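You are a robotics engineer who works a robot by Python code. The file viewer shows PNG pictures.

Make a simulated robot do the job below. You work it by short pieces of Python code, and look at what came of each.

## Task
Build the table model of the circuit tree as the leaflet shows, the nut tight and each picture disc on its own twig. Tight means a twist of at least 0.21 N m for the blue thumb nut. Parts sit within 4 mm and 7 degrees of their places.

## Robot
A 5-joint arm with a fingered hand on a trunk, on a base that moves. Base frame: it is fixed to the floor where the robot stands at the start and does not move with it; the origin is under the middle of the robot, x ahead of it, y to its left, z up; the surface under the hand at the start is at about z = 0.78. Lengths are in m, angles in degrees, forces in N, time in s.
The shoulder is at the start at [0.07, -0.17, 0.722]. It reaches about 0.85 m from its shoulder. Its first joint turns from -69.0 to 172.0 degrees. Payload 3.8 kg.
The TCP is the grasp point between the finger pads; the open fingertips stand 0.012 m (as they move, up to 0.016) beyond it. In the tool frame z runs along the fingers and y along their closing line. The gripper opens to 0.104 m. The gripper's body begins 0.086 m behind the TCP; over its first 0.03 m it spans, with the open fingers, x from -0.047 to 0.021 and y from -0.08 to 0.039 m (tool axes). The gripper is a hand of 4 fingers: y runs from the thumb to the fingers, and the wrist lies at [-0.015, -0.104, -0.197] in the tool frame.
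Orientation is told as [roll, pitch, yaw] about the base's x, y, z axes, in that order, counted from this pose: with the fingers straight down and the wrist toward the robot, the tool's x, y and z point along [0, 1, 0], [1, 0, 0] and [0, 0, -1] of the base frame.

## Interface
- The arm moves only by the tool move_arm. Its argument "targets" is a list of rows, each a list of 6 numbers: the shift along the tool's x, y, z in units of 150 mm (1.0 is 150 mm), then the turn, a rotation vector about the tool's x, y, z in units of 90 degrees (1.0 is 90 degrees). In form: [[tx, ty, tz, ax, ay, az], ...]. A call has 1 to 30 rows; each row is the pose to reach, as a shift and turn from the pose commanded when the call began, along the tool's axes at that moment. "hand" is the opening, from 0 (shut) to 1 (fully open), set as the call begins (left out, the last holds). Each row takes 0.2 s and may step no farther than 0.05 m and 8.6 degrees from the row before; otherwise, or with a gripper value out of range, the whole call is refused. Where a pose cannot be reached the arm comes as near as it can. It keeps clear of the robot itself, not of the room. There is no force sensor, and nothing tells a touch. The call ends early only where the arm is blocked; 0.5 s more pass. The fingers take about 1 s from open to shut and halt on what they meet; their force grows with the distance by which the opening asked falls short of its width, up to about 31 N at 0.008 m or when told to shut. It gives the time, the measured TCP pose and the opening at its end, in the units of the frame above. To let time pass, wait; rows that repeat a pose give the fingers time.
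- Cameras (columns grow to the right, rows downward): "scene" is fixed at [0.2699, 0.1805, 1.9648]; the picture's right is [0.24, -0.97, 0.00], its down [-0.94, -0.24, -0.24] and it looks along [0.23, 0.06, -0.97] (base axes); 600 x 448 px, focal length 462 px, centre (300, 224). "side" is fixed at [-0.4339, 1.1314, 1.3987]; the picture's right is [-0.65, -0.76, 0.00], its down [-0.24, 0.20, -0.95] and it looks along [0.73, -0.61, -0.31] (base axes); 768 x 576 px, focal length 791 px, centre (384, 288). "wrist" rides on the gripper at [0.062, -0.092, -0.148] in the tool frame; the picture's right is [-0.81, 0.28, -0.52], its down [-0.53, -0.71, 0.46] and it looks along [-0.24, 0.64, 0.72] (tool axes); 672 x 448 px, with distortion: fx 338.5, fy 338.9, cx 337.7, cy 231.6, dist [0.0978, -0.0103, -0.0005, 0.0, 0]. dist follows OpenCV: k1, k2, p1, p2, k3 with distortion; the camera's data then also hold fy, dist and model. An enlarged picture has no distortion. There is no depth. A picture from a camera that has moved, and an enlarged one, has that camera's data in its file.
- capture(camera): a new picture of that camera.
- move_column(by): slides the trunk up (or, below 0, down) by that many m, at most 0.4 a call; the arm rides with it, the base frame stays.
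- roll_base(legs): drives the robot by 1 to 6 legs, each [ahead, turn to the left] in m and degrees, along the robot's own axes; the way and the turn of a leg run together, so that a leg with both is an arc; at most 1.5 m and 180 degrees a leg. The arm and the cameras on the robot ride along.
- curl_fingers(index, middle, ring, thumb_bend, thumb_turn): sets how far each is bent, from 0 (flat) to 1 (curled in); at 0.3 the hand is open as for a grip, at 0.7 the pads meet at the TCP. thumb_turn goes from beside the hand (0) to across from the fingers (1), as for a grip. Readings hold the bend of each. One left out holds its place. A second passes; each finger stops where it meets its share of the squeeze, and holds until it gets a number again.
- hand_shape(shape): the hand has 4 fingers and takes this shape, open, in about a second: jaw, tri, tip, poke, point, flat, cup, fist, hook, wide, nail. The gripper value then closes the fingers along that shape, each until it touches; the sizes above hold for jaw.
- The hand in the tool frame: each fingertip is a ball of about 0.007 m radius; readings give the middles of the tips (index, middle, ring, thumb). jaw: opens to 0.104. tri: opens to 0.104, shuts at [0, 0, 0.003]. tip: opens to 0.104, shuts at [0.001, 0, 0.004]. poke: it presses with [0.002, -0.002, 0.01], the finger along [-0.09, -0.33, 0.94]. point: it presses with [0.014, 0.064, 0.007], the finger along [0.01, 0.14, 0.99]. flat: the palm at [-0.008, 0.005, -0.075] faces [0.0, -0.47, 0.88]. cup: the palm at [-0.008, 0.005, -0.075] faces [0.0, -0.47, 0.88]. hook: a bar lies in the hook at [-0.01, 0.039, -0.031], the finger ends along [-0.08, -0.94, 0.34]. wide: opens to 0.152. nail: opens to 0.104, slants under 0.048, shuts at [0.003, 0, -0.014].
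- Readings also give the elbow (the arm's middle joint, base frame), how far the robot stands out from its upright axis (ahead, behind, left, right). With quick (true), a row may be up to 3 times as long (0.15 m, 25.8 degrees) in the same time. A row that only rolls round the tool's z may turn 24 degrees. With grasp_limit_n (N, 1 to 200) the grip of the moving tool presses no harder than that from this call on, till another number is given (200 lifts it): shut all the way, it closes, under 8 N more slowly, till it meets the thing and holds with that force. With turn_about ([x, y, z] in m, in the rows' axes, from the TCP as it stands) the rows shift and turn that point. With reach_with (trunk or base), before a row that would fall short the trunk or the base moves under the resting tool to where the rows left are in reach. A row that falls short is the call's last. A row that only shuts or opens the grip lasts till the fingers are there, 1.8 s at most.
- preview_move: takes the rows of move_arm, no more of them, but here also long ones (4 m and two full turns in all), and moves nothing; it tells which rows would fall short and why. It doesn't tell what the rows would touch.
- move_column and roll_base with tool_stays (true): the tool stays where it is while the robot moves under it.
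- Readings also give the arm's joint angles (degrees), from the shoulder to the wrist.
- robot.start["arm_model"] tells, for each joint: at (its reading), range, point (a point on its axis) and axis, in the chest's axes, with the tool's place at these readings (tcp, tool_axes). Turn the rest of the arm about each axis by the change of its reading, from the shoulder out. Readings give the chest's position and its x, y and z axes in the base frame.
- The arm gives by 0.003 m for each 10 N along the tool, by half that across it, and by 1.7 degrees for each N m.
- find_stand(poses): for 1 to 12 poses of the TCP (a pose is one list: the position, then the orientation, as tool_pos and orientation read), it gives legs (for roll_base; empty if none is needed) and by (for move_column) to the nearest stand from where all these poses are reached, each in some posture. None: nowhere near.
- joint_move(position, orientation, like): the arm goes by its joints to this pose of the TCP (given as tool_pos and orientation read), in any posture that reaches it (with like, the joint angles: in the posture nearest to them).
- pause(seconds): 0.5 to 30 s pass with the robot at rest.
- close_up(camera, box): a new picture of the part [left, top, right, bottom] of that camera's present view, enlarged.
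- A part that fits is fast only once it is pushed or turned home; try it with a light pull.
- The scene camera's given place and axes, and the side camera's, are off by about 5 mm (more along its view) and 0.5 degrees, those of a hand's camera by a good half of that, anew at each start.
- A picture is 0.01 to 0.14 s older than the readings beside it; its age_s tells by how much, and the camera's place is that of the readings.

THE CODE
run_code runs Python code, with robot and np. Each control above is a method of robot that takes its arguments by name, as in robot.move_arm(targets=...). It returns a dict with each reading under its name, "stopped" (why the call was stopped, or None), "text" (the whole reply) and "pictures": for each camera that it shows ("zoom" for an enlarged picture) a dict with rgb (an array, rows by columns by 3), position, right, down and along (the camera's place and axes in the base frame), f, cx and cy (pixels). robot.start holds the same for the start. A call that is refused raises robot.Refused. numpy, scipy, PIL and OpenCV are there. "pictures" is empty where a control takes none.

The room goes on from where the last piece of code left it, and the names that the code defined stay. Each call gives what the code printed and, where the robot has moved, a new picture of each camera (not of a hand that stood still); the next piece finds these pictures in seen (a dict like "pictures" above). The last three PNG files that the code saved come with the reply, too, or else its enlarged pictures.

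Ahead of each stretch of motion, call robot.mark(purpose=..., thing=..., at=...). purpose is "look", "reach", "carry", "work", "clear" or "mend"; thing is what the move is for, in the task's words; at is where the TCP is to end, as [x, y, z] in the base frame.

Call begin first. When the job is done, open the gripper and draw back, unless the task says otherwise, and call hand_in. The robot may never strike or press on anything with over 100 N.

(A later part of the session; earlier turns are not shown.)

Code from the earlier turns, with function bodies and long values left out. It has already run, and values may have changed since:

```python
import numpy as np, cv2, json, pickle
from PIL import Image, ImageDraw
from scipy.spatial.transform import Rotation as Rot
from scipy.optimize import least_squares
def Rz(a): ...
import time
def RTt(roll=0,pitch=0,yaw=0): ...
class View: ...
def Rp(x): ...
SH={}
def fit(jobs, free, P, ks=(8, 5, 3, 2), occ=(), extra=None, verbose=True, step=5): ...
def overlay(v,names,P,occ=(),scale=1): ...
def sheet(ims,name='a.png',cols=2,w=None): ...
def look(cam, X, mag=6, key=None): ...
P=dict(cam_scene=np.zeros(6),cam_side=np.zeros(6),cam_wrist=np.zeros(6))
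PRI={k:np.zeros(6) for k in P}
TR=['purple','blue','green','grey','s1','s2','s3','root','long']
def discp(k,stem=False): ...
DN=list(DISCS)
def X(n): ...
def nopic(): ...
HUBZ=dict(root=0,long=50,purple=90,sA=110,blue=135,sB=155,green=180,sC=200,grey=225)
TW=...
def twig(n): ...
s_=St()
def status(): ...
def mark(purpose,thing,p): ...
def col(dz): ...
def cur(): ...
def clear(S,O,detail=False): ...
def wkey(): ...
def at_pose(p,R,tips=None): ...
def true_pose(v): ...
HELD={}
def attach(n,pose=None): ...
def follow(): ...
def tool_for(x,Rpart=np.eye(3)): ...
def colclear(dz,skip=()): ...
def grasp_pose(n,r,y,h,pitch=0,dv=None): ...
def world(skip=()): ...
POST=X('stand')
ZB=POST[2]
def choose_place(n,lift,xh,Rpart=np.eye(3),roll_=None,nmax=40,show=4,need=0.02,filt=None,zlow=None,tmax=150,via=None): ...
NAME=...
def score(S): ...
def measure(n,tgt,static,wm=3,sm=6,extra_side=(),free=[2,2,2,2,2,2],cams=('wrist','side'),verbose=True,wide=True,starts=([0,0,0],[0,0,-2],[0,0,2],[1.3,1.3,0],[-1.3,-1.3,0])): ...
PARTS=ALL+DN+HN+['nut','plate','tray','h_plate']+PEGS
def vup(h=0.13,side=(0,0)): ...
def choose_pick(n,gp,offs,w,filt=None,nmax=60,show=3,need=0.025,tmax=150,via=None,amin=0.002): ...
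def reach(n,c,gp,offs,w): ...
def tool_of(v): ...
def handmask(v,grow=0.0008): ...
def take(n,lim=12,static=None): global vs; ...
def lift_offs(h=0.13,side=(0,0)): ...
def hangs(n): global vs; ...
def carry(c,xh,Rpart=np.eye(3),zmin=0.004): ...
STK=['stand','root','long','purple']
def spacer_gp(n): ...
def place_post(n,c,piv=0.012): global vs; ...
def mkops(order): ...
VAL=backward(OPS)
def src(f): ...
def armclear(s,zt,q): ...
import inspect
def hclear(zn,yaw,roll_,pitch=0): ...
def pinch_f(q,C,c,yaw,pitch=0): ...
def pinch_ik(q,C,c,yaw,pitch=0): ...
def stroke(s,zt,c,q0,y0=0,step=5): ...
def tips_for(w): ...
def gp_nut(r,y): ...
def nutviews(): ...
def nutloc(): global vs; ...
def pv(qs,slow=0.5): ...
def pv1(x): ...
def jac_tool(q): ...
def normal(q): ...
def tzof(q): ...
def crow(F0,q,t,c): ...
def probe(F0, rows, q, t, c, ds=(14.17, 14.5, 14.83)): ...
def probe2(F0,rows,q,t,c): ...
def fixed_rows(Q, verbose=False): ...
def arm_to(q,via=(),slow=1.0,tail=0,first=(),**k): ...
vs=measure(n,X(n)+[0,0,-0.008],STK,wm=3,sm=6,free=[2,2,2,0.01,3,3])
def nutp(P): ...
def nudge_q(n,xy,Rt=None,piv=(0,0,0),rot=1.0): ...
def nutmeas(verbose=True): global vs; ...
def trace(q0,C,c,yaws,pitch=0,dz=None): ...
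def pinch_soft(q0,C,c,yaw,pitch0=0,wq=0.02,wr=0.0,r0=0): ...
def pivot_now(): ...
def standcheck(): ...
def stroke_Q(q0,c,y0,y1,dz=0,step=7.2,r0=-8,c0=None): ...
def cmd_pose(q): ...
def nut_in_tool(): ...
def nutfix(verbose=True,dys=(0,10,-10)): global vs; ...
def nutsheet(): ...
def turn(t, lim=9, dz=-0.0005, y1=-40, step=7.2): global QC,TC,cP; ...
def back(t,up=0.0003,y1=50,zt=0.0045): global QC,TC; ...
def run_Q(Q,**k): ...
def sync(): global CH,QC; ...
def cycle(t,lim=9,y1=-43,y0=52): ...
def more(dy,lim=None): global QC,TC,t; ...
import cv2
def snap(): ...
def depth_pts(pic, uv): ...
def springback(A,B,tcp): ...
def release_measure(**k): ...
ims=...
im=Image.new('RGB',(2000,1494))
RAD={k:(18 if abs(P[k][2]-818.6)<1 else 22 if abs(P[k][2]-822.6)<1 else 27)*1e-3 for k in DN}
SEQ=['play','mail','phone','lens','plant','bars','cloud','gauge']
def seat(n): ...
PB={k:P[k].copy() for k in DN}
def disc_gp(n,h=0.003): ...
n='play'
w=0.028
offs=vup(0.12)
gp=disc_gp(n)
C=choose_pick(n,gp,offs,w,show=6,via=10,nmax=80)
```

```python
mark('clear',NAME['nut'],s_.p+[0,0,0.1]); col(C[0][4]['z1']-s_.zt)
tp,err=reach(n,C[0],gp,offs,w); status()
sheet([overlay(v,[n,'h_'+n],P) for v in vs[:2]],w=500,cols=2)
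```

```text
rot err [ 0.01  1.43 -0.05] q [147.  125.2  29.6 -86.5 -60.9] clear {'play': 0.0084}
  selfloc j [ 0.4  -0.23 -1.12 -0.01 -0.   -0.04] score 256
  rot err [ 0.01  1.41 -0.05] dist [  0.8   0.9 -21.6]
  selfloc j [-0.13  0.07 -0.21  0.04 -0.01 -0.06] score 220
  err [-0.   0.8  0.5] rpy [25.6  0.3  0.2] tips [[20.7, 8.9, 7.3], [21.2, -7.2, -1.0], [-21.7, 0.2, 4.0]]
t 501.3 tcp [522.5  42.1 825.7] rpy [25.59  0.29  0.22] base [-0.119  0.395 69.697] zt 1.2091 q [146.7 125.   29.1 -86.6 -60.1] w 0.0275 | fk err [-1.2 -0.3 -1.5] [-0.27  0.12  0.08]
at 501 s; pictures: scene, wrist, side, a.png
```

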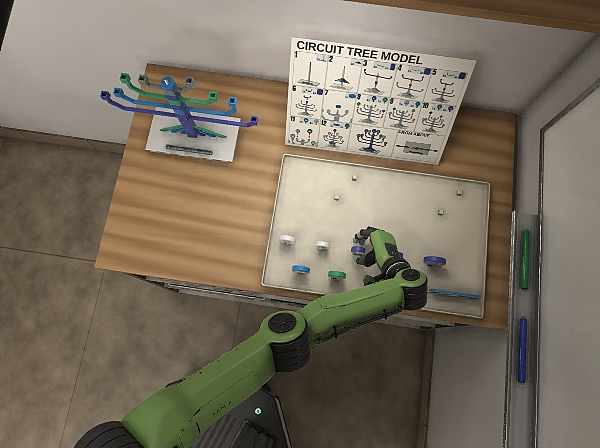

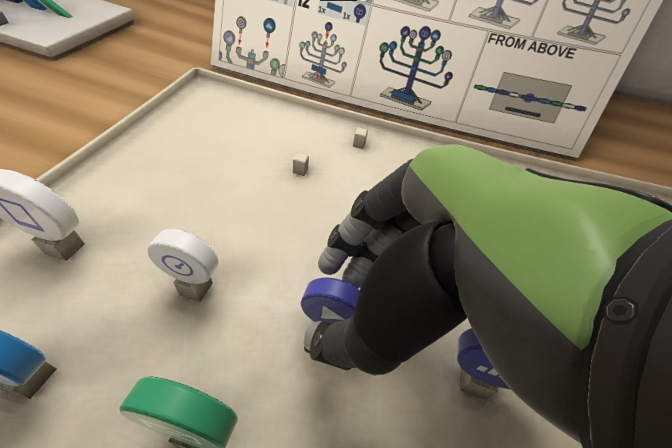

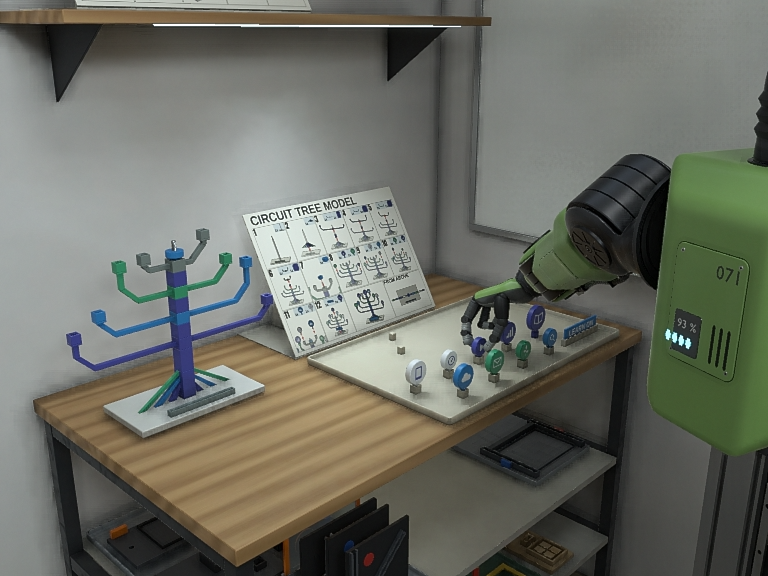

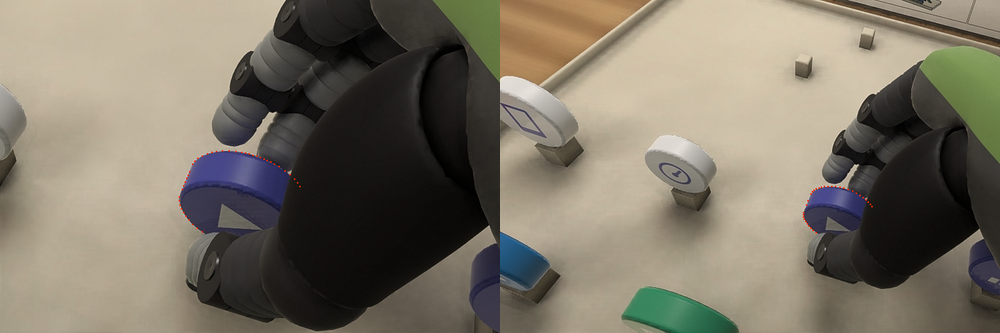

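```python
def refit_tree():
    V=[look(c_,POST+[0,dv,z],m_) for c_,m_ in(('side',6),('scene',6)) for dv,z in((0.15,0.16),(0.06,0.24),(-0.06,0.24),(-0.15,0.16))]; V=[handmask(v) for v in V]
    for b in TR[:4]:
        x0=P[b].copy(); sc=score(fit([(v,[b]) for v in V],{b:[0.5,0.5,0.5,1.5,0.5,0.7]},P,ks=(8,6,4,3,2),occ=PARTS,verbose=False,step=3)); print(b,np.round(P[b]-np.r_[P['stand'][:2],ZB*1e3+HUBZ[b],0,0,0],2),round(sc))
    return V
V=refit_tree()
def twig(n):
    b,i=TW[n]; d=P['d_'+b]; return X(b)+Rp(P[b])@[0,d[2*i]*1e-3,d[2*i+1]*1e-3]
for k in SEQ: print(k,np.round(twig(k)*1e3,1))
take(n,lim=15)
C=choose_place(n,lift_offs(0.12),seat(n)+[0,0,0.028],roll_=24,zlow=seat(n)[2]+0.007,via=10,show=5)
sheet([overlay(v,TR[:4],P) for v in (V[0],V[3],V[4],V[7])],w=700,cols=2)
```

```text
purple [ 0.22  0.57  0.19  0.   -0.06 -0.  ] 2068
blue [ 0.16  0.31  0.17  0.   -0.07  0.01] 2068
green [ 0.33  0.14 -0.03 -0.58 -0.29 -0.01] 1889
grey [ 0.01  0.11  0.06 -0.97  0.02  0.02] 1035
play [782.8 343.2 932. ]
mail [782.7 705.1 957.3]
phone [ 782.7  385.  1012.3]
lens [782.7 662.9 982.3]
plant [ 781.7  426.9 1027.2]
bars [ 783.5  620.6 1052. ]
cloud [ 781.7  468.7 1077.1]
gauge [ 783.6  578.7 1056.2]
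closed w 0.0069 part moved [-0.5 -0.  -0.   0.8  0.   0. ] in hand [-2.6 -0.7  6.3]
lift [ 144.  118.   43. -106.  -53.] {'h_play': -0.001, 'table': 0.0036}
129.6 [ 0.    0.6  70.    0.12] [131  99  31 -94 -30] cost 5.1 col +0.000 ab legs [[0.24, -19.51], [0.0, 19.81]] col -0.085 clear (0.0459, 'blue', 2949) end (0.0148, 'blue', 1247) []
129.8 [ 0.    0.55 80.    0.15] [133 107  39 -95 -30] cost 5.6 col +0.000 ab legs [[0.2, -34.29], [0.0, 44.59]] col -0.053 clear (0.0289, 'blue', 4674) end (0.0148, 'blue', 1151) []
132.0 [-0.04  0.55 65.    0.06] [127  87  23 -90 -21] cost 4.8 col +0.000 ab legs [[0.0, -6.59], [0.17, 0.0]] col -0.144 clear (0.0519, 'shelf', 2309) end (0.0344, 'purple', 1427) []
132.7 [  0.     0.15 125.     0.14] [124 124  53 -87  -4] cost 5.6 col +0.000 ab legs [[0.0, 36.8], [-0.27, 18.5]] col -0.062 clear (0.0315, 'blue', 4741) end (0.0148, 'blue', 1151) []
132.7 [-0.04  0.5  75.    0.07] [126  94  34 -94 -20] cost 6.0 col +0.000 ab legs [[0.13, -33.11], [0.0, 38.41]] col -0.137 clear (0.0505, 'shelf', 4611) end (0.0148, 'blue', 1343) []
at 503 s; pictures: scene, wrist, side, a.png
```

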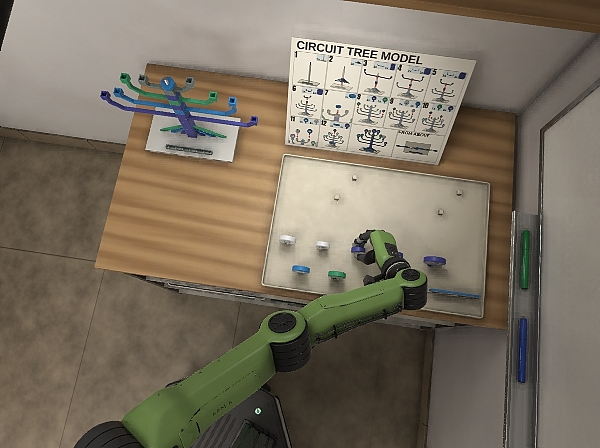

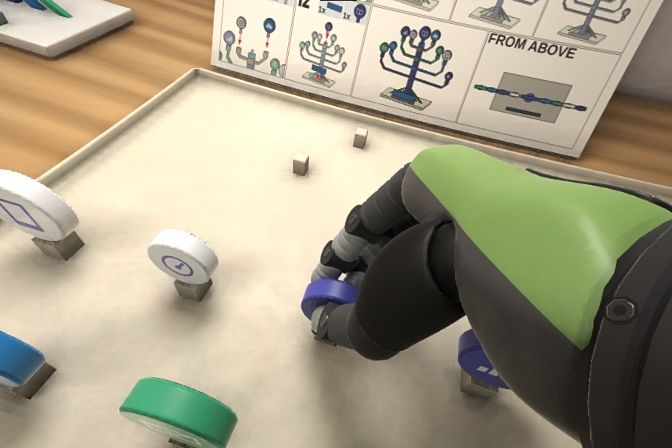

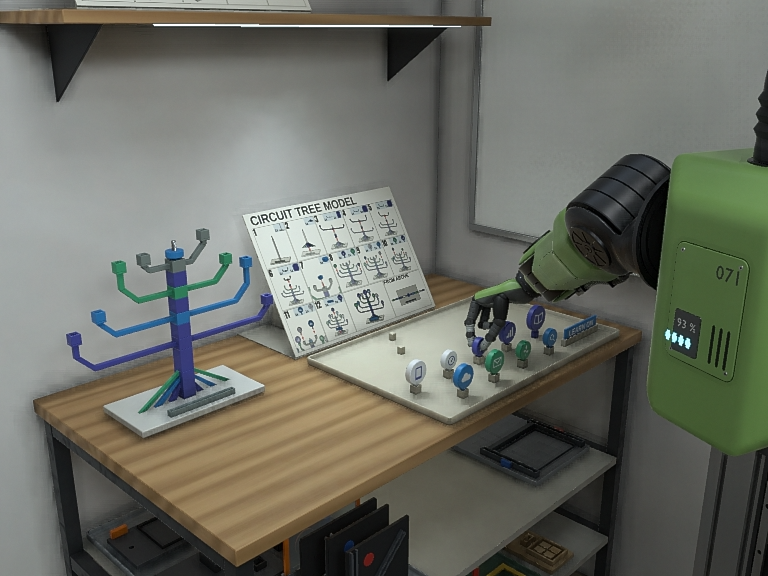

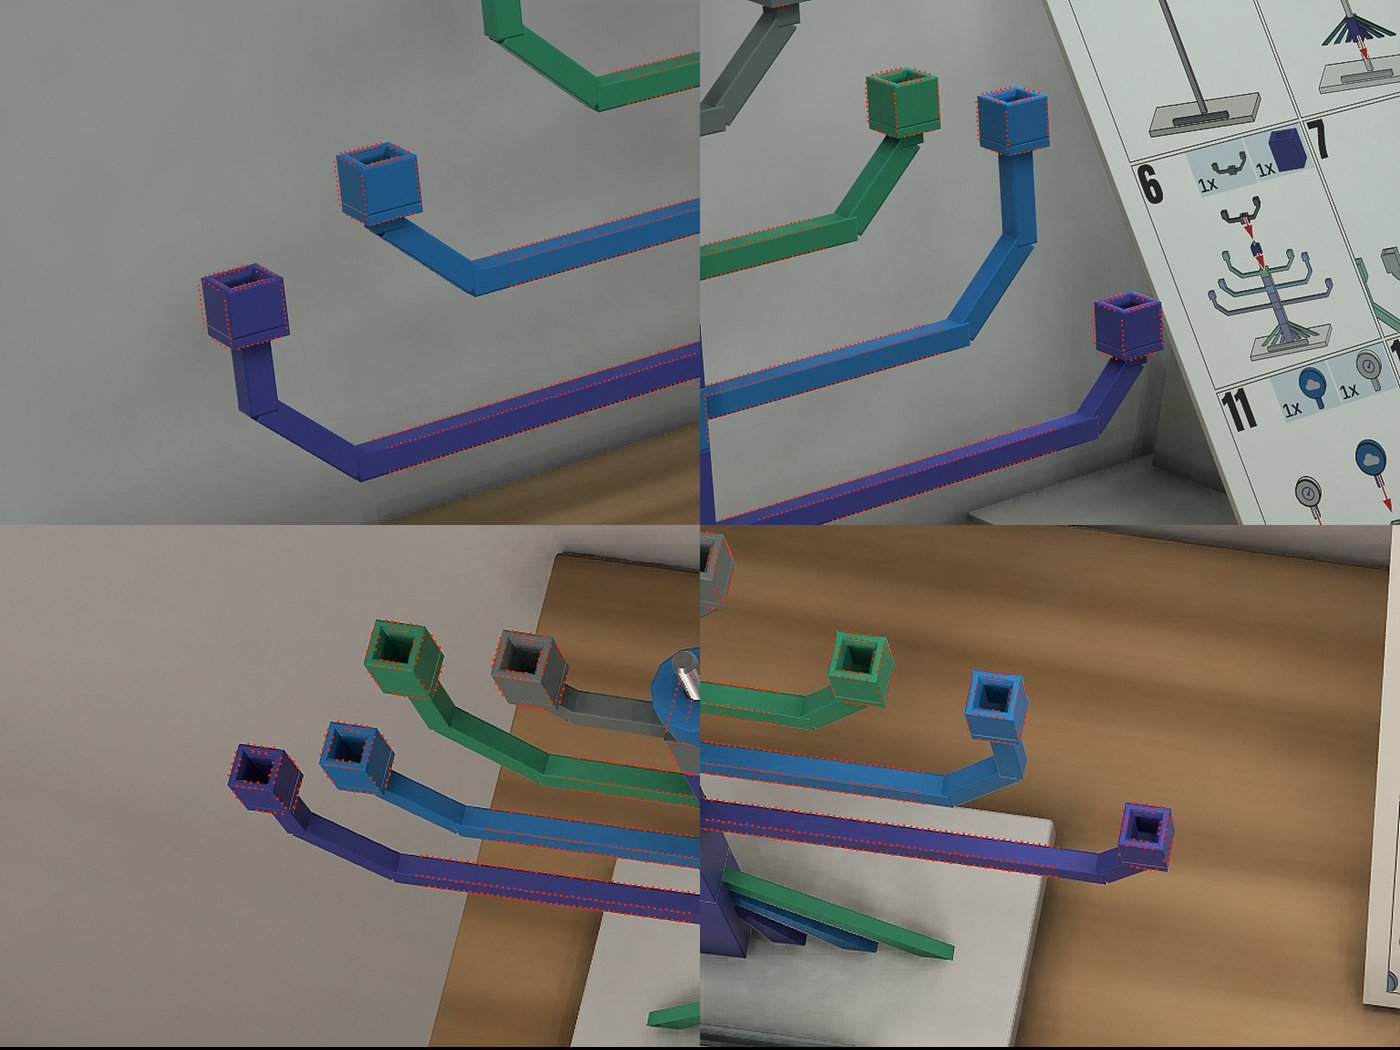

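```python
KD={k:{18:0,22:1,27:2}[round(RAD[k]*1e3)] for k in DN}
for k in SEQ: SH[k]=discp(KD[k],True)
mark('carry',NAME[n],tool_for(seat(n))[0])
carry(C[0],seat(n)+[0,0,0.028])
cl=colclear(seat(n)[2]+0.024-X(n)[2]); print(cl,np.round((X(n)-seat(n))*1e3,1))
vs=measure(n,X(n)+[0,0,-0.015],STK,wm=2.5,sm=6,free=[2,2,2,2,2,2],cams=('wrist','side','scene'))
sheet([overlay(v,[n,TW[n][0]],P) for v in vs[:4]],w=700,cols=2)
```

```text
z at arrival +102.5
  in-hand change [-0.3 -0.6 -1.   2.4  0.4  0.1]
t 508.5 tcp [ 787.6  339.2 1088.8] rpy [25.4  0.1 -1.7] base [ 0.006  0.607 69.228] zt 1.2097 q [130.5  99.2  30.9 -93.4 -29.7] w 0.0068 | fk err [-0.3 -0.3 -0.9] [ 0.02  0.02 -0.02]
({}, 72) [  4.9  -3.8 129.6]
play [ 787.86  340.06 1081.92    1.39    0.73    0.14] score 645 j [ 0.31  0.33  0.35 -0.02  0.01  0.  ]
at 509 s; pictures: scene, wrist, side, a.png
```

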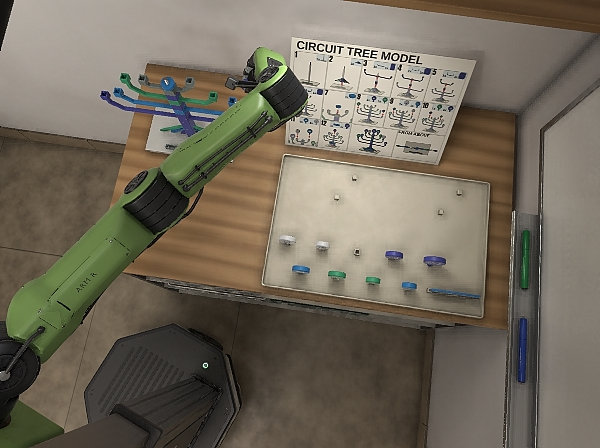

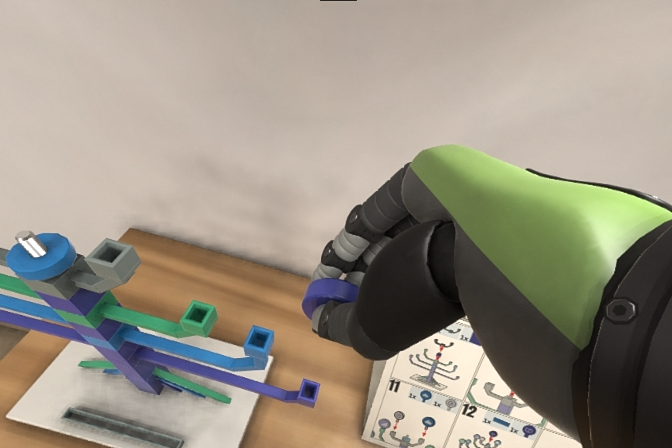

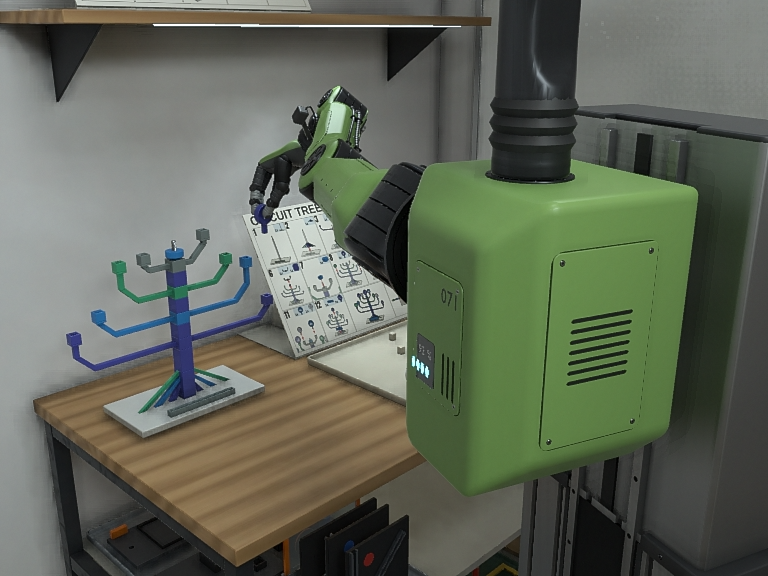

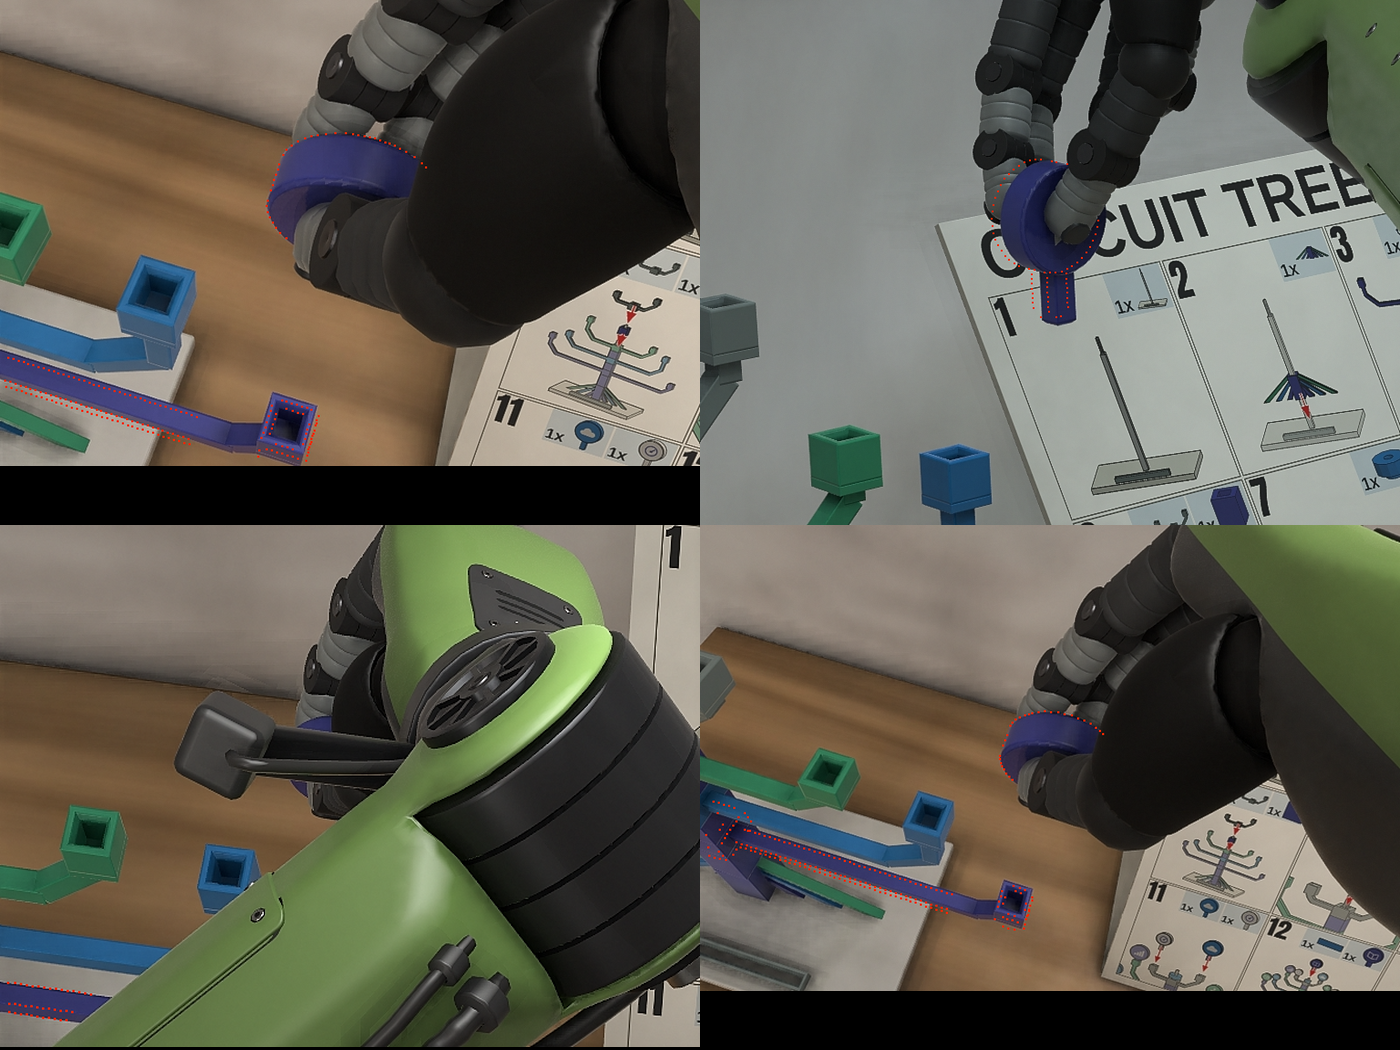

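```python
def dmeasure(n,static=None,stem=False,verbose=True,tgt=None,wide=True,free=(1.5,1.5,1.5,2,2,2)):
    global vs
    static=[m for m in (STK if static is None else static) if m!=n]; time.sleep(0.9); k=wkey(); tgt=X(n)+[0,0,-0.018] if tgt is None else tgt
    vs=[handmask(look('wrist',tgt,2.6,k)),handmask(look('side',tgt,6)),handmask(View('wrist',robot.close_up(camera='wrist',box=[0,112,504,448])['pictures']['zoom'],k))]
    best=None; JW=[2]*3+[.12]*3
    for d in([0,0,0],[2.5,0,0],[-2.5,0,0],[0,2.5,0],[0,-2.5,0],[0,0,2.5],[0,0,-2.5]):
        P['j_'+k]=np.r_[d,0,0,0.]; sc=score(fit([(vs[0],static),(vs[2],static)],{'j_'+k:JW},P,ks=(9,6,3),occ=PARTS,verbose=False,step=9))
        if best is None or sc>best[0]: best=(sc,P['j_'+k].copy())
    j0=best[1]; P['j_'+k]=j0.copy(); tp=true_pose(vs[0])
    if HELD.get('n')==n:
        R=tp[1]@HELD['R']; e=Rot.from_matrix(R).as_euler('xyz',degrees=True); P[n]=np.r_[(tp[0]+tp[1]@HELD['t'])*1e3,e[2],e[1],e[0]]
    x0=P[n].copy(); best=None; PRI[n]=x0; s0=P['stem'].copy()
    for d in([0,0,0],[0,0,1.8],[0,0,-1.8],[1.2,1.2,0],[-1.2,-1.2,0]):
        P[n]=x0+np.r_[d,0,0,0]; P['j_'+k]=j0.copy(); P['stem']=s0.copy(); fr={n:list(free),'j_'+k:JW}
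        if stem: fr['stem']=[1,2]
        sc=score(fit([(v,[n]+static) for v in vs],fr,P,ks=(7,5,3,2),occ=PARTS,verbose=False,step=5))
        if best is None or sc>best[0]: best=(sc,P[n].copy(),P['j_'+k].copy(),P['stem'].copy())
    del PRI[n]; P[n],P['j_'+k],P['stem']=best[1:]
    if verbose: print(' ',n,np.round(P[n],2),'vs hand',np.round(P[n]-x0,1),'j',np.round(P['j_'+k],2),'score %.0f'%best[0],P['stem'] if stem else '')
    if HELD.get('n')==n: attach(n,true_pose(vs[0]))
    return P[n]-x0
def dsheet(n,extra=()):
    sheet([overlay(vs[0],[n,*extra],P).crop((130,20,550,440)).resize((600,600),Image.BICUBIC),overlay(vs[1],[n,*extra],P).crop((224,128,544,448)).resize((600,600),Image.BICUBIC)],w=600,cols=2)
dmeasure(n,stem=True); dsheet(n,['purple'])
```

```text
play [ 786.17  338.35 1081.38    1.61    0.44   -0.18] vs hand [-0.6 -0.2  1.   0.2 -0.4 -0.3] j [-0.48 -1.42 -1.14  0.01  0.11  0.07] score 1175 [ 7.8384 16.6041]
at 509 s; pictures: a.png
```

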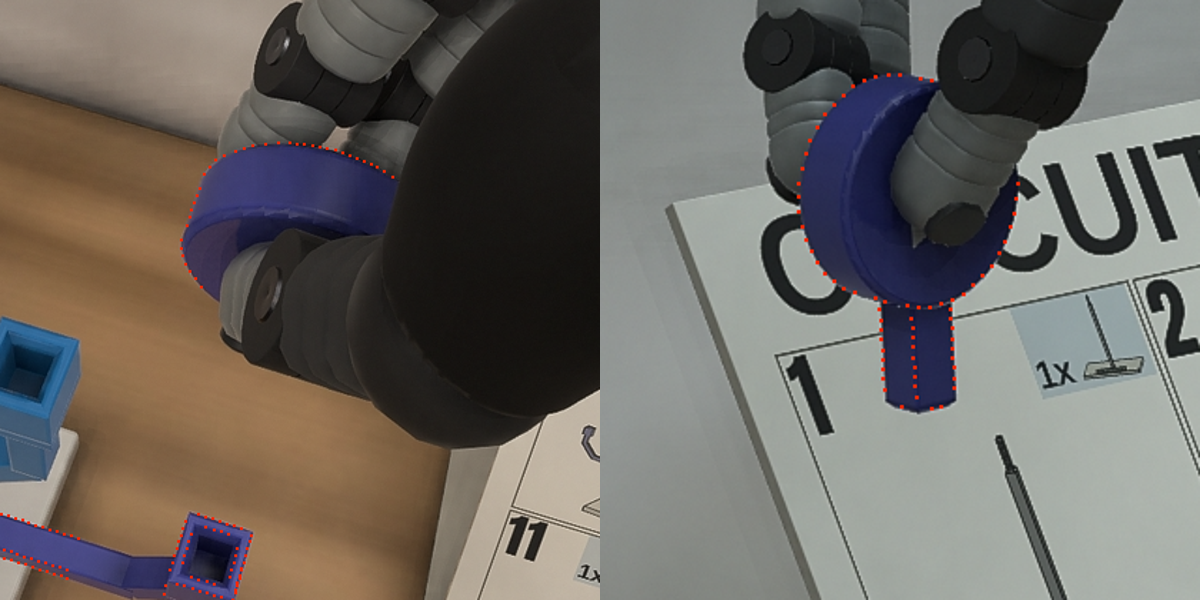

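```python
P['stem']=np.array([7.9,16.8])
def tipz(n): return np.array([0,0,-(P['dd'][KD[n]]+P['stem'][1])*1e-3])
def dstate(n):
    Rn=Rp(P[n]); tip_=X(n)+Rn@tipz(n); d=(tip_-twig(n))*1e3; ang=P[n][3:]-[P[TW[n][0]][3],0,0]
    print('  tip off',np.round(d[:2],2),'over mouth %.1f'%d[2],'ang',np.round(ang,1)); return d,ang
def dalign(n,gap=0.005,tol=0.8,atol=1.8,maxit=3):
    for it in range(maxit+1):
        d,ang=dstate(n); good=np.abs(d[:2]).max()<tol and np.abs(ang).max()<atol
        if good and (it>0 or d[2]<25): return True
        if it==maxit: return False
        if not good:
            q,dz=nudge_q(n,twig(n)[:2]*1e3+(0.15*d[:2] if np.abs(d[:2]).max()<2.5 else 0),Rz(P[TW[n][0]][3]),piv=tipz(n),rot=0.9 if np.abs(ang).max()>0.9 else 0.3)
            if d[2]*1e-3+dz<0.003: col(gap+0.002-d[2]*1e-3-dz); follow(); d[2]=(gap+0.002-dz)*1e3
            assert run_Q([s_.q,(s_.q+q)/2,q] if np.abs(q-s_.q).max()>2 else [s_.q,q,q]); follow()
            g=d[2]*1e-3+dz
        else: g=d[2]*1e-3
        if g>0.022:
            cl=colclear(gap-g)[0]; assert all(v[0]>0.002 for v in cl.values()),cl
            col(gap+0.002-g); follow()
        dmeasure(n)
ok=dalign(n); print(ok); dsheet(n,['purple'])
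```

```text
tip off [ 3.12 -5.  ] over mouth 114.8 ang [ 1.6  0.4 -0.2]
nudge [-3.4   4.87] dz 37.0 dq [-1.15 -2.09  5.27 -4.32  3.4 ]
  play [782.12 344.17 974.39   0.28  -0.74  -0.63] vs hand [-0.1 -0.   0.1 -0.  -0.8 -0.6] j [-0.61 -0.23  0.32  0.07 -0.    0.01] score 1379 
  tip off [-0.22  0.56] over mouth 7.8 ang [ 0.3 -0.7 -0.6]
True
at 512 s; pictures: scene, wrist, side, a.png
```

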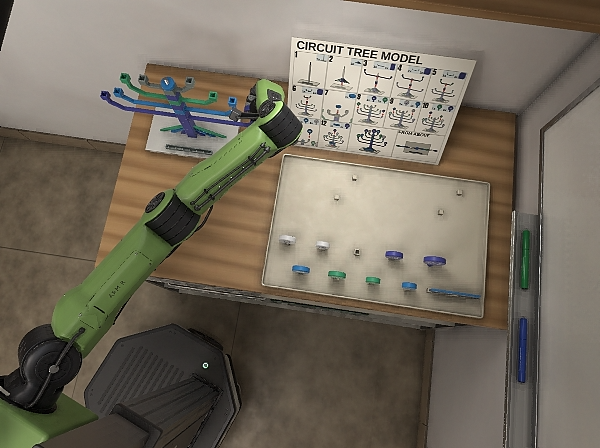

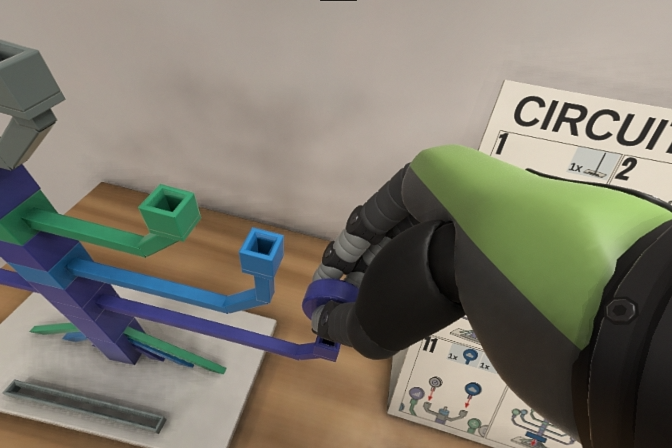

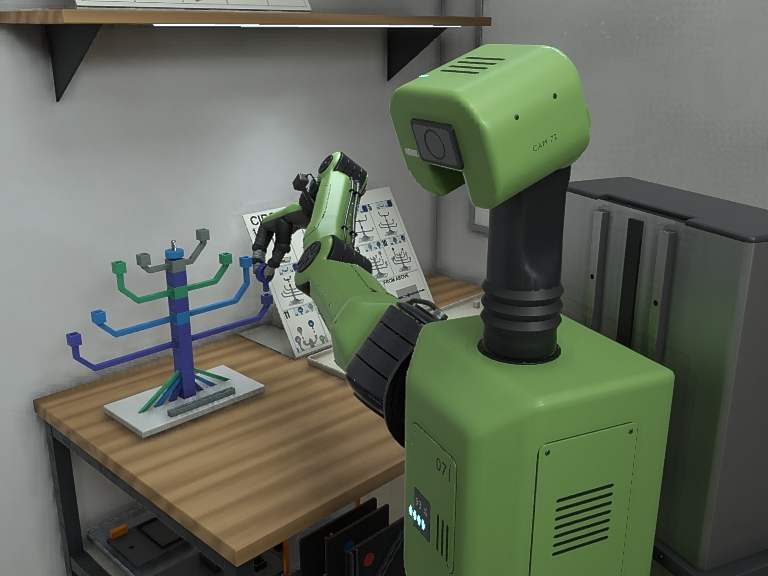

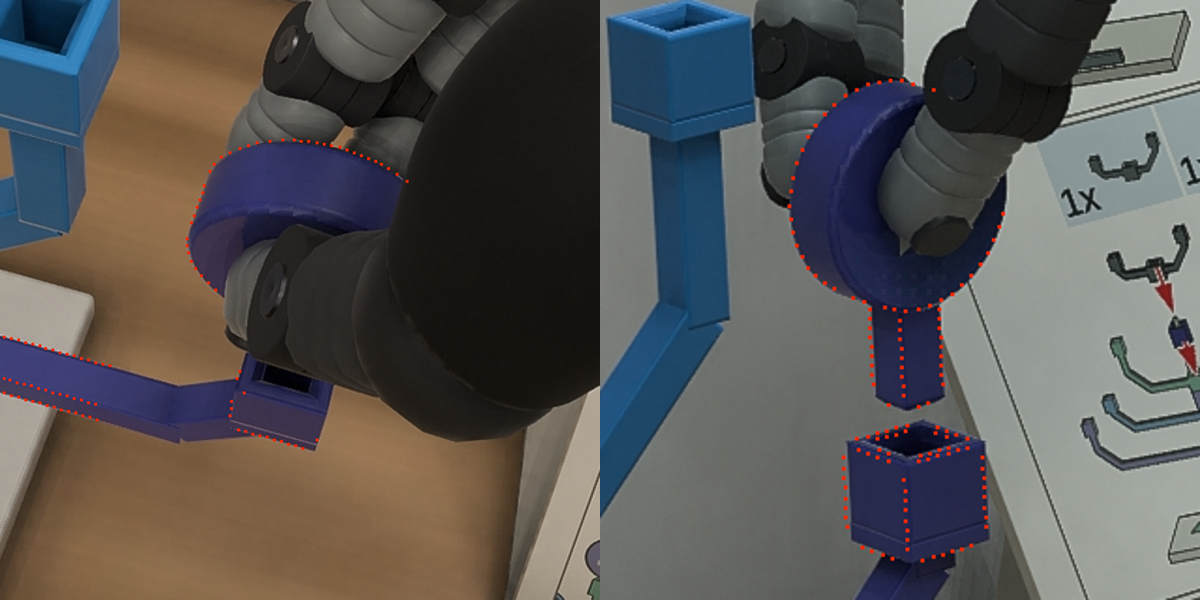

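```python
mark('work',NAME[n],tool_for(seat(n))[0])
d,_=dstate(n); cmd=d[2]; t_in=HELD['t'].copy()
def push(to):
    global cmd
    col((to-cmd)*1e-3); cmd=to; follow(); dmeasure(n,verbose=False); d,a=dstate(n); print('   asked %.1f lag %.1f slip'%(cmd,d[2]-cmd),np.round((HELD['t']-t_in)*1e3,1),'w',s_.w); return d[2]
z=push(-10)
if z<-8: z=push(-16)
dsheet(n,['purple'])
```

```text
tip off [-0.22  0.56] over mouth 7.8 ang [ 0.3 -0.7 -0.6]
  tip off [-0.69 -0.12] over mouth -10.0 ang [-0.3 -0.1 -1.3]
   asked -10.0 lag -0.0 slip [-0.3 -0.1  0.1] w 0.0059
  tip off [-1.23 -0.15] over mouth -13.8 ang [-1.4 -0.6 -1.2]
   asked -16.0 lag 2.2 slip [-0.4 -0.2 -0.1] w 0.0059
at 514 s; pictures: scene, wrist, side, a.png
```

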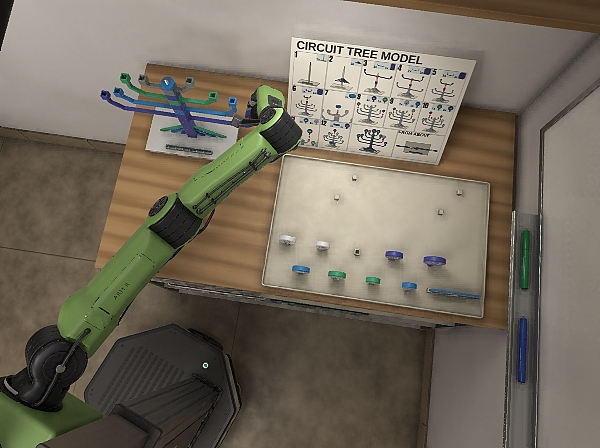

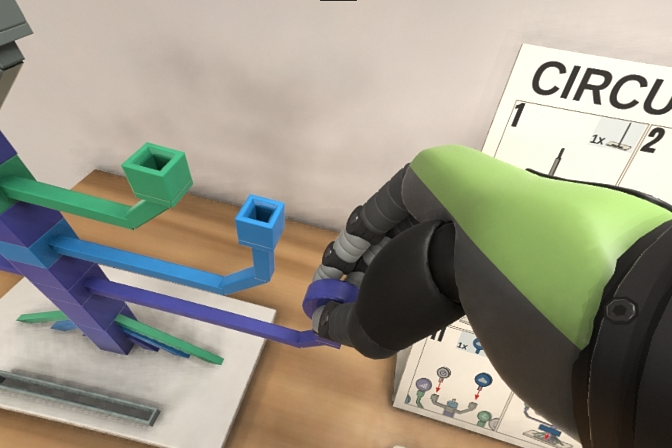

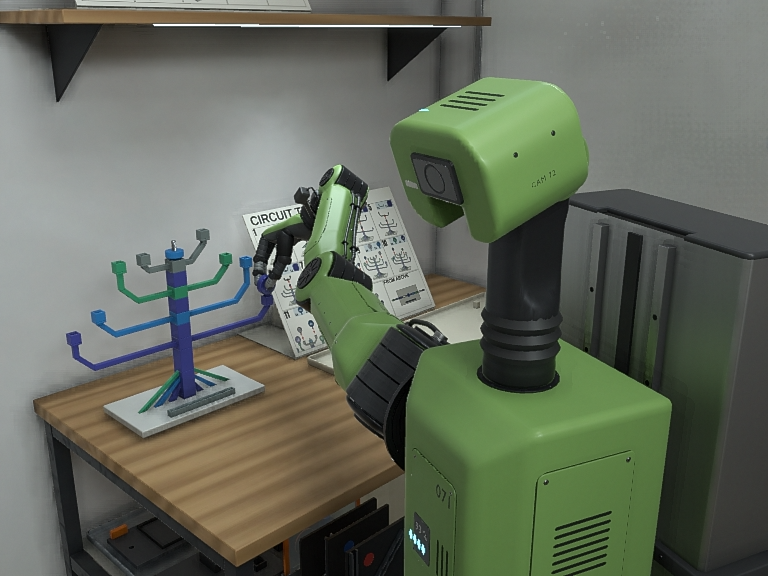

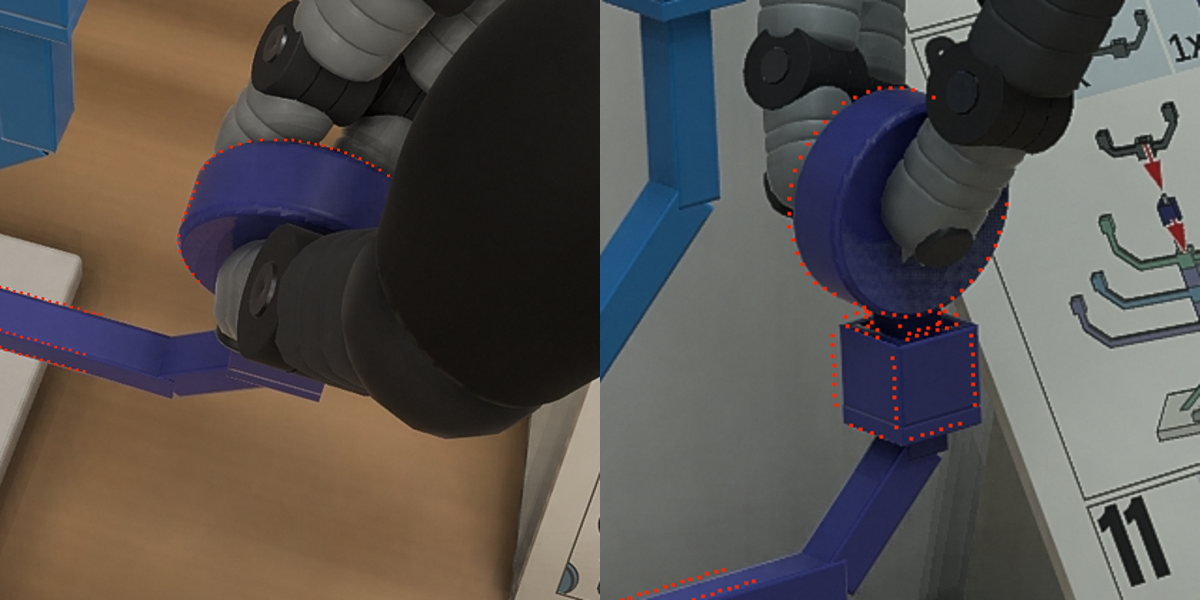

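```python
z1=push(-18.5); s1_=look('side',twig(n),6)
z2=push(z1+1.3+0.2); s2_=look('side',twig(n),6)
dsheet(n,['purple'])
```

```text
tip off [-1.21 -0.09] over mouth -14.0 ang [-2.2 -0.2 -1.4]
   asked -18.5 lag 4.5 slip [-0.3 -0.3 -0.5] w 0.006
  tip off [-0.69 -0.15] over mouth -13.2 ang [-1.6 -0.1 -1.3]
   asked -12.5 lag -0.6 slip [-0.5 -0.3  0.3] w 0.0059
at 515 s; pictures: scene, wrist, side, a.png
```

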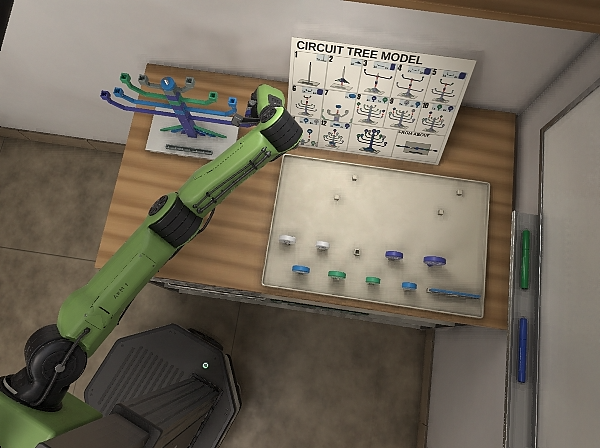

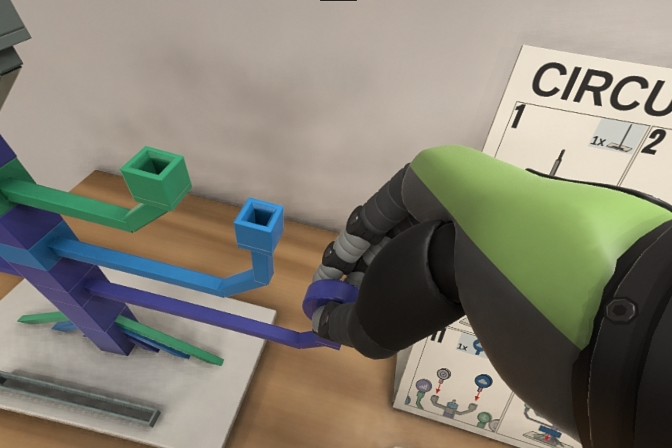

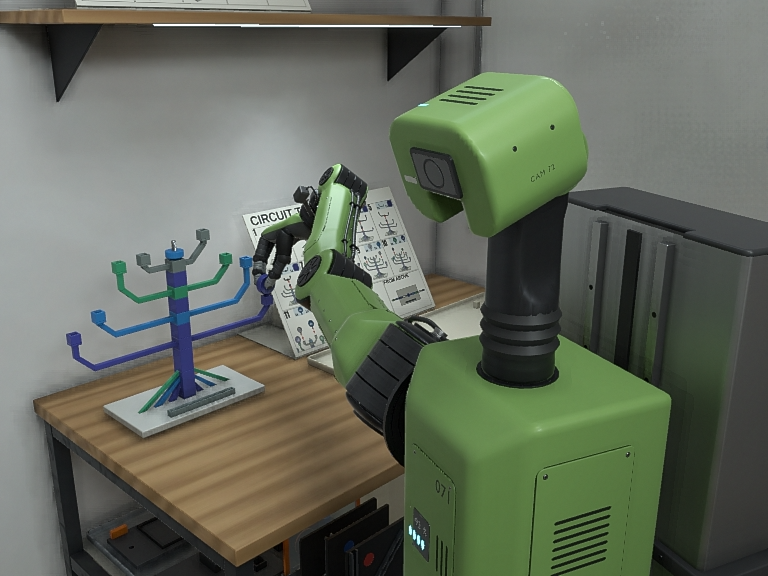

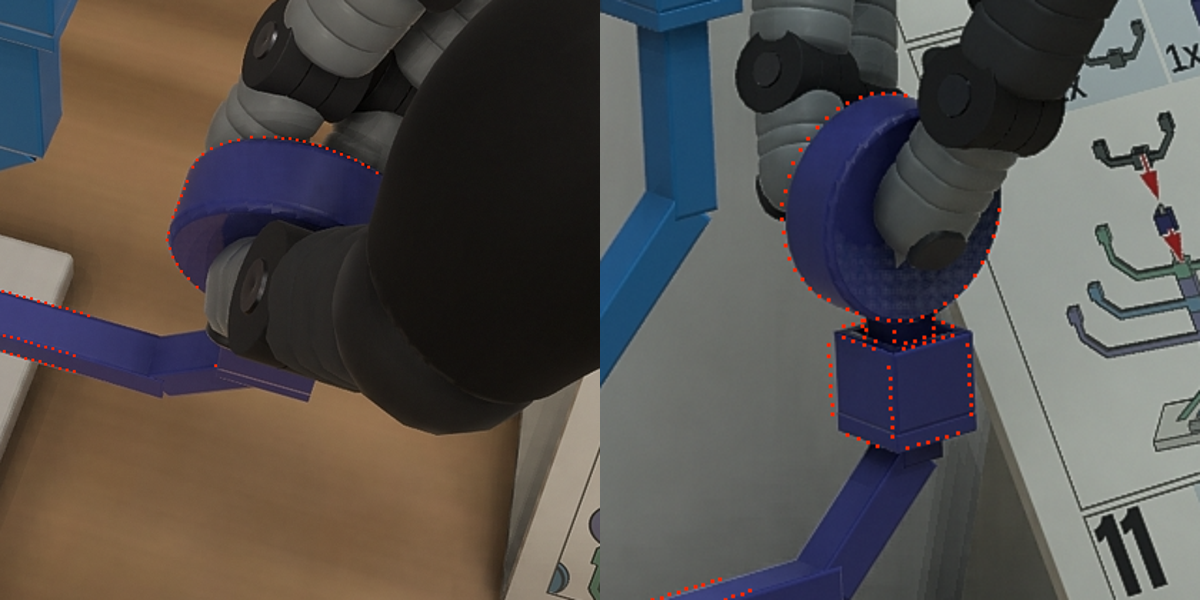

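```python
print([a for a in dir(s1_) if not a.startswith('_')]); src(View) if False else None
def vimg(v): return np.asarray(v.rgb if hasattr(v,'rgb') else v.im)
def vproj(v,x):
    for nm in ('project','proj'):
        if hasattr(v,nm): return getattr(v,nm)
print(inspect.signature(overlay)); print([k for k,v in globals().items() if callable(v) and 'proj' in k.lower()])
```

```text
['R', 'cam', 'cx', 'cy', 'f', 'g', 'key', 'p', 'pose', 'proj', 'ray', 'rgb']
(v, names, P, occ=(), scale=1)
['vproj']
at 515 s; pictures: none, as the robot has not moved
```

```python
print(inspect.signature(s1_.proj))
def px(v,x):
    try: r=v.proj(np.atleast_2d(x),P)
    except TypeError: r=v.proj(np.atleast_2d(x))
    r=r[0] if isinstance(r,tuple) else r
    return np.asarray(r)[:,:2]
print(px(s1_,twig(n)),px(s1_,twig(n)*1e3))
```

```text
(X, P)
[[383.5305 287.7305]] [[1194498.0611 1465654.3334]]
at 515 s; pictures: none, as the robot has not moved
```

```python
def hullmask(v,pts,grow):
    m=np.zeros(v.rgb.shape[:2],np.uint8); cv2.fillConvexPoly(m,cv2.convexHull(np.round(px(v,pts)).astype(np.int32)),1); return cv2.dilate(m,np.ones((2*grow+1,)*2,np.uint8)) if grow>0 else cv2.erode(m,np.ones((1-2*grow,)*2,np.uint8))
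def shift_of(v1,v2,m):
    from scipy.ndimage import map_coordinates,gaussian_filter
    f=lambda v:gaussian_filter(v.rgb.astype(float),(1,1,0)); a,b=f(v1),f(v2); yy,xx=np.nonzero(m); A=a[yy,xx]; best=None
    def res(x):
        B=np.stack([map_coordinates(b[...,c],[yy+x[1],xx+x[0]],order=1) for c in range(3)],1); return (B*(A.mean(0)/B.mean(0))-A).ravel()
    x0=min(([dx,dy] for dx in(-3,0,3) for dy in range(-12,13,2)),key=lambda x:np.abs(res(x)).mean())
    return least_squares(res,np.array(x0,float)+0.3,loss='soft_l1',f_scale=4,diff_step=None,x_scale=1,method='trf').x
def relrise(v1,v2,n,base=None,half=0.008,h=0.016):
    t=twig(n) if base is None else base; S=np.array([t+[a*half,b*half,z] for a in(1,-1) for b in(1,-1) for z in(-h,-0.004)])
    r=RAD[n]; D=np.array([X(n)+[a*0.006,r*np.cos(w),r*np.sin(w)] for a in(1,-1) for w in np.linspace(0,2*np.pi,40)])
    ms=hullmask(v1,S,5); md=hullmask(v1,D,5)&(1-hullmask(v1,D,-9)); yy=np.arange(md.shape[0])[:,None]; cy=px(v1,X(n))[0,1]
    md=md&(yy>cy+8)&(1-hullmask(v1,np.vstack([S,S+[0,0,0.006]]),6))
    k=np.abs(px(v1,t+[0,0,0.001])-px(v1,t))[0,1]; a,b=shift_of(v1,v2,ms),shift_of(v1,v2,md.astype(np.uint8))
    print('   socket rose %.2f, disc rose %.2f mm'%(-a[1]/k,-b[1]/k)); return (a[1]-b[1])/k
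print(relrise(s1_,s2_,n)); nopic()
```

```text
socket rose 0.77, disc rose 1.03 mm
0.2545498792296251
at 515 s; pictures: a.png
```

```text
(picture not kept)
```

```python
z3=push(-11.0); s3_=look('side',twig(n),6); print(relrise(s1_,s3_,n)); dsheet(n,['purple'])
```

```text
tip off [-0.14 -0.32] over mouth -11.7 ang [-0.7 -1.2 -1.2]
   asked -11.0 lag -0.7 slip [-0.5 -0.1  0.5] w 0.0058
   socket rose 1.20, disc rose 2.70 mm
1.4981387158020023
at 516 s; pictures: scene, wrist, side, a.png
```

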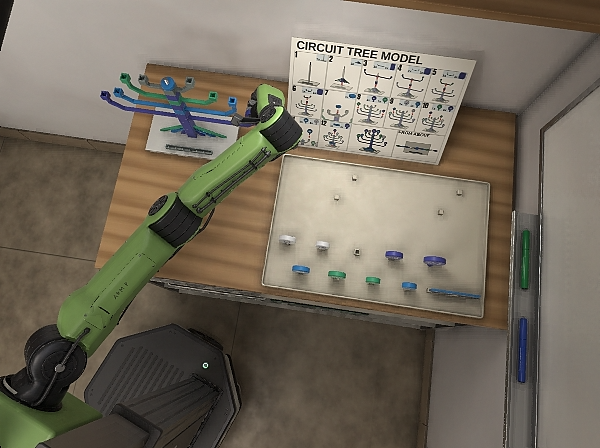

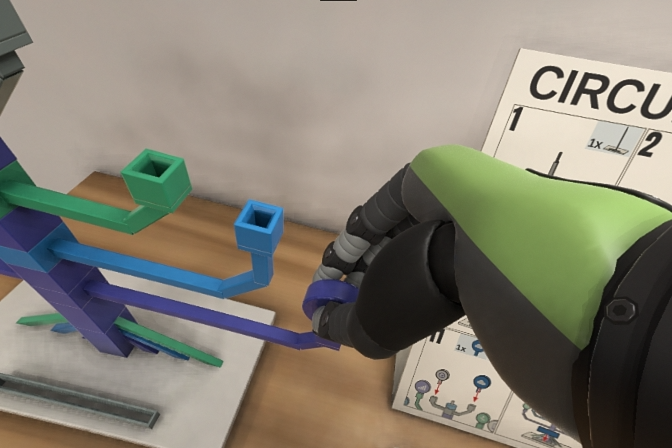

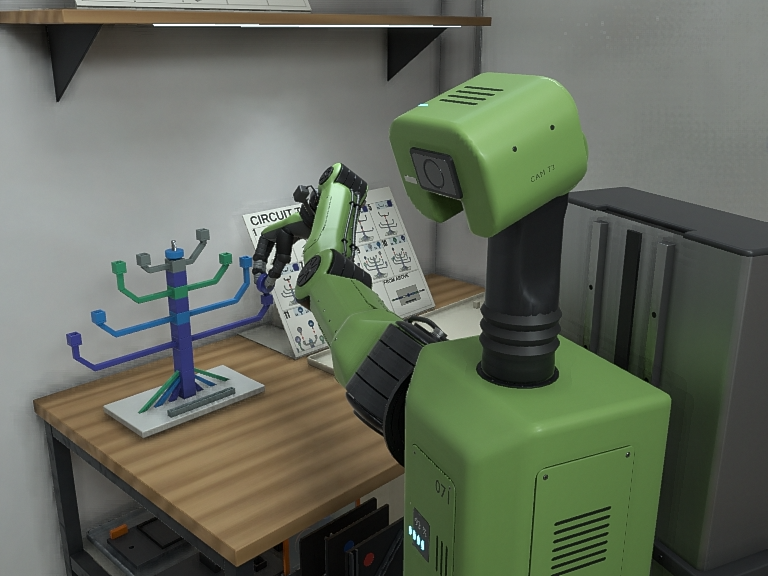

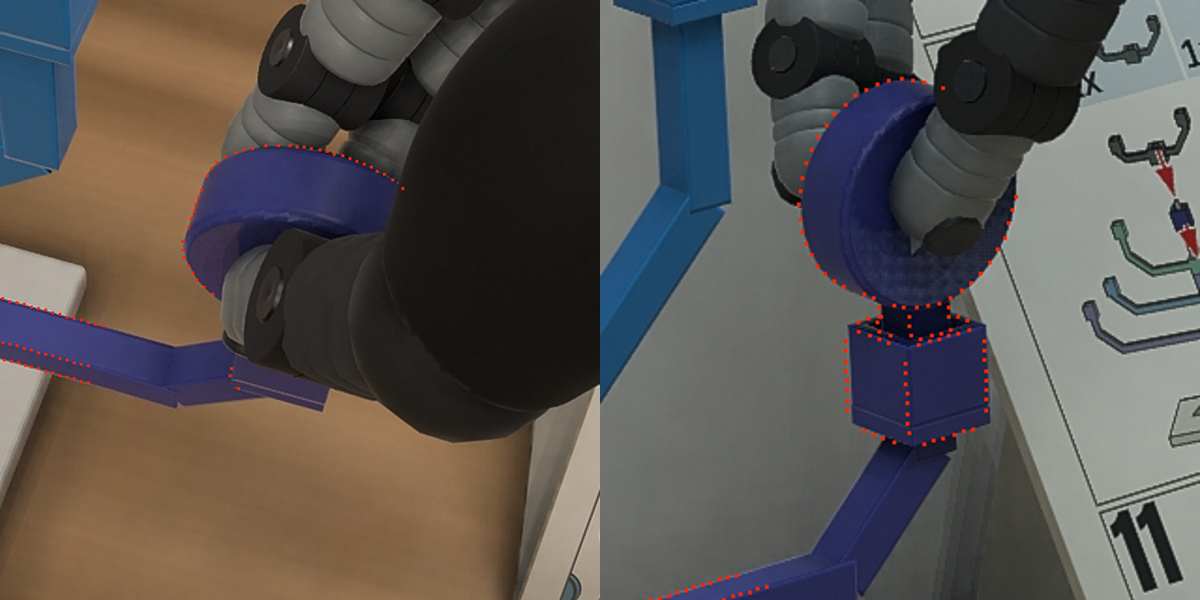

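```python
a=look('wrist',twig('phone')-[0,0,0.004],6); b=look('scene',X('h_play')+[0,0,0.01],6); c_=look('wrist',twig('plant')-[0,0,0.004],6)
im=Image.new('RGB',(1950,650))
for i,(v,bx) in enumerate(((a,(186,74,486,374)),(c_,(136,24,536,424)),(b,(240,164,360,284)))): im.paste(Image.fromarray(np.clip(v.rgb*1.5,0,255).astype(np.uint8)).crop(bx).resize((650,650),Image.BICUBIC),(650*i,0))
im.save('a.png')
```

```text
at 516 s; pictures: a.png
```

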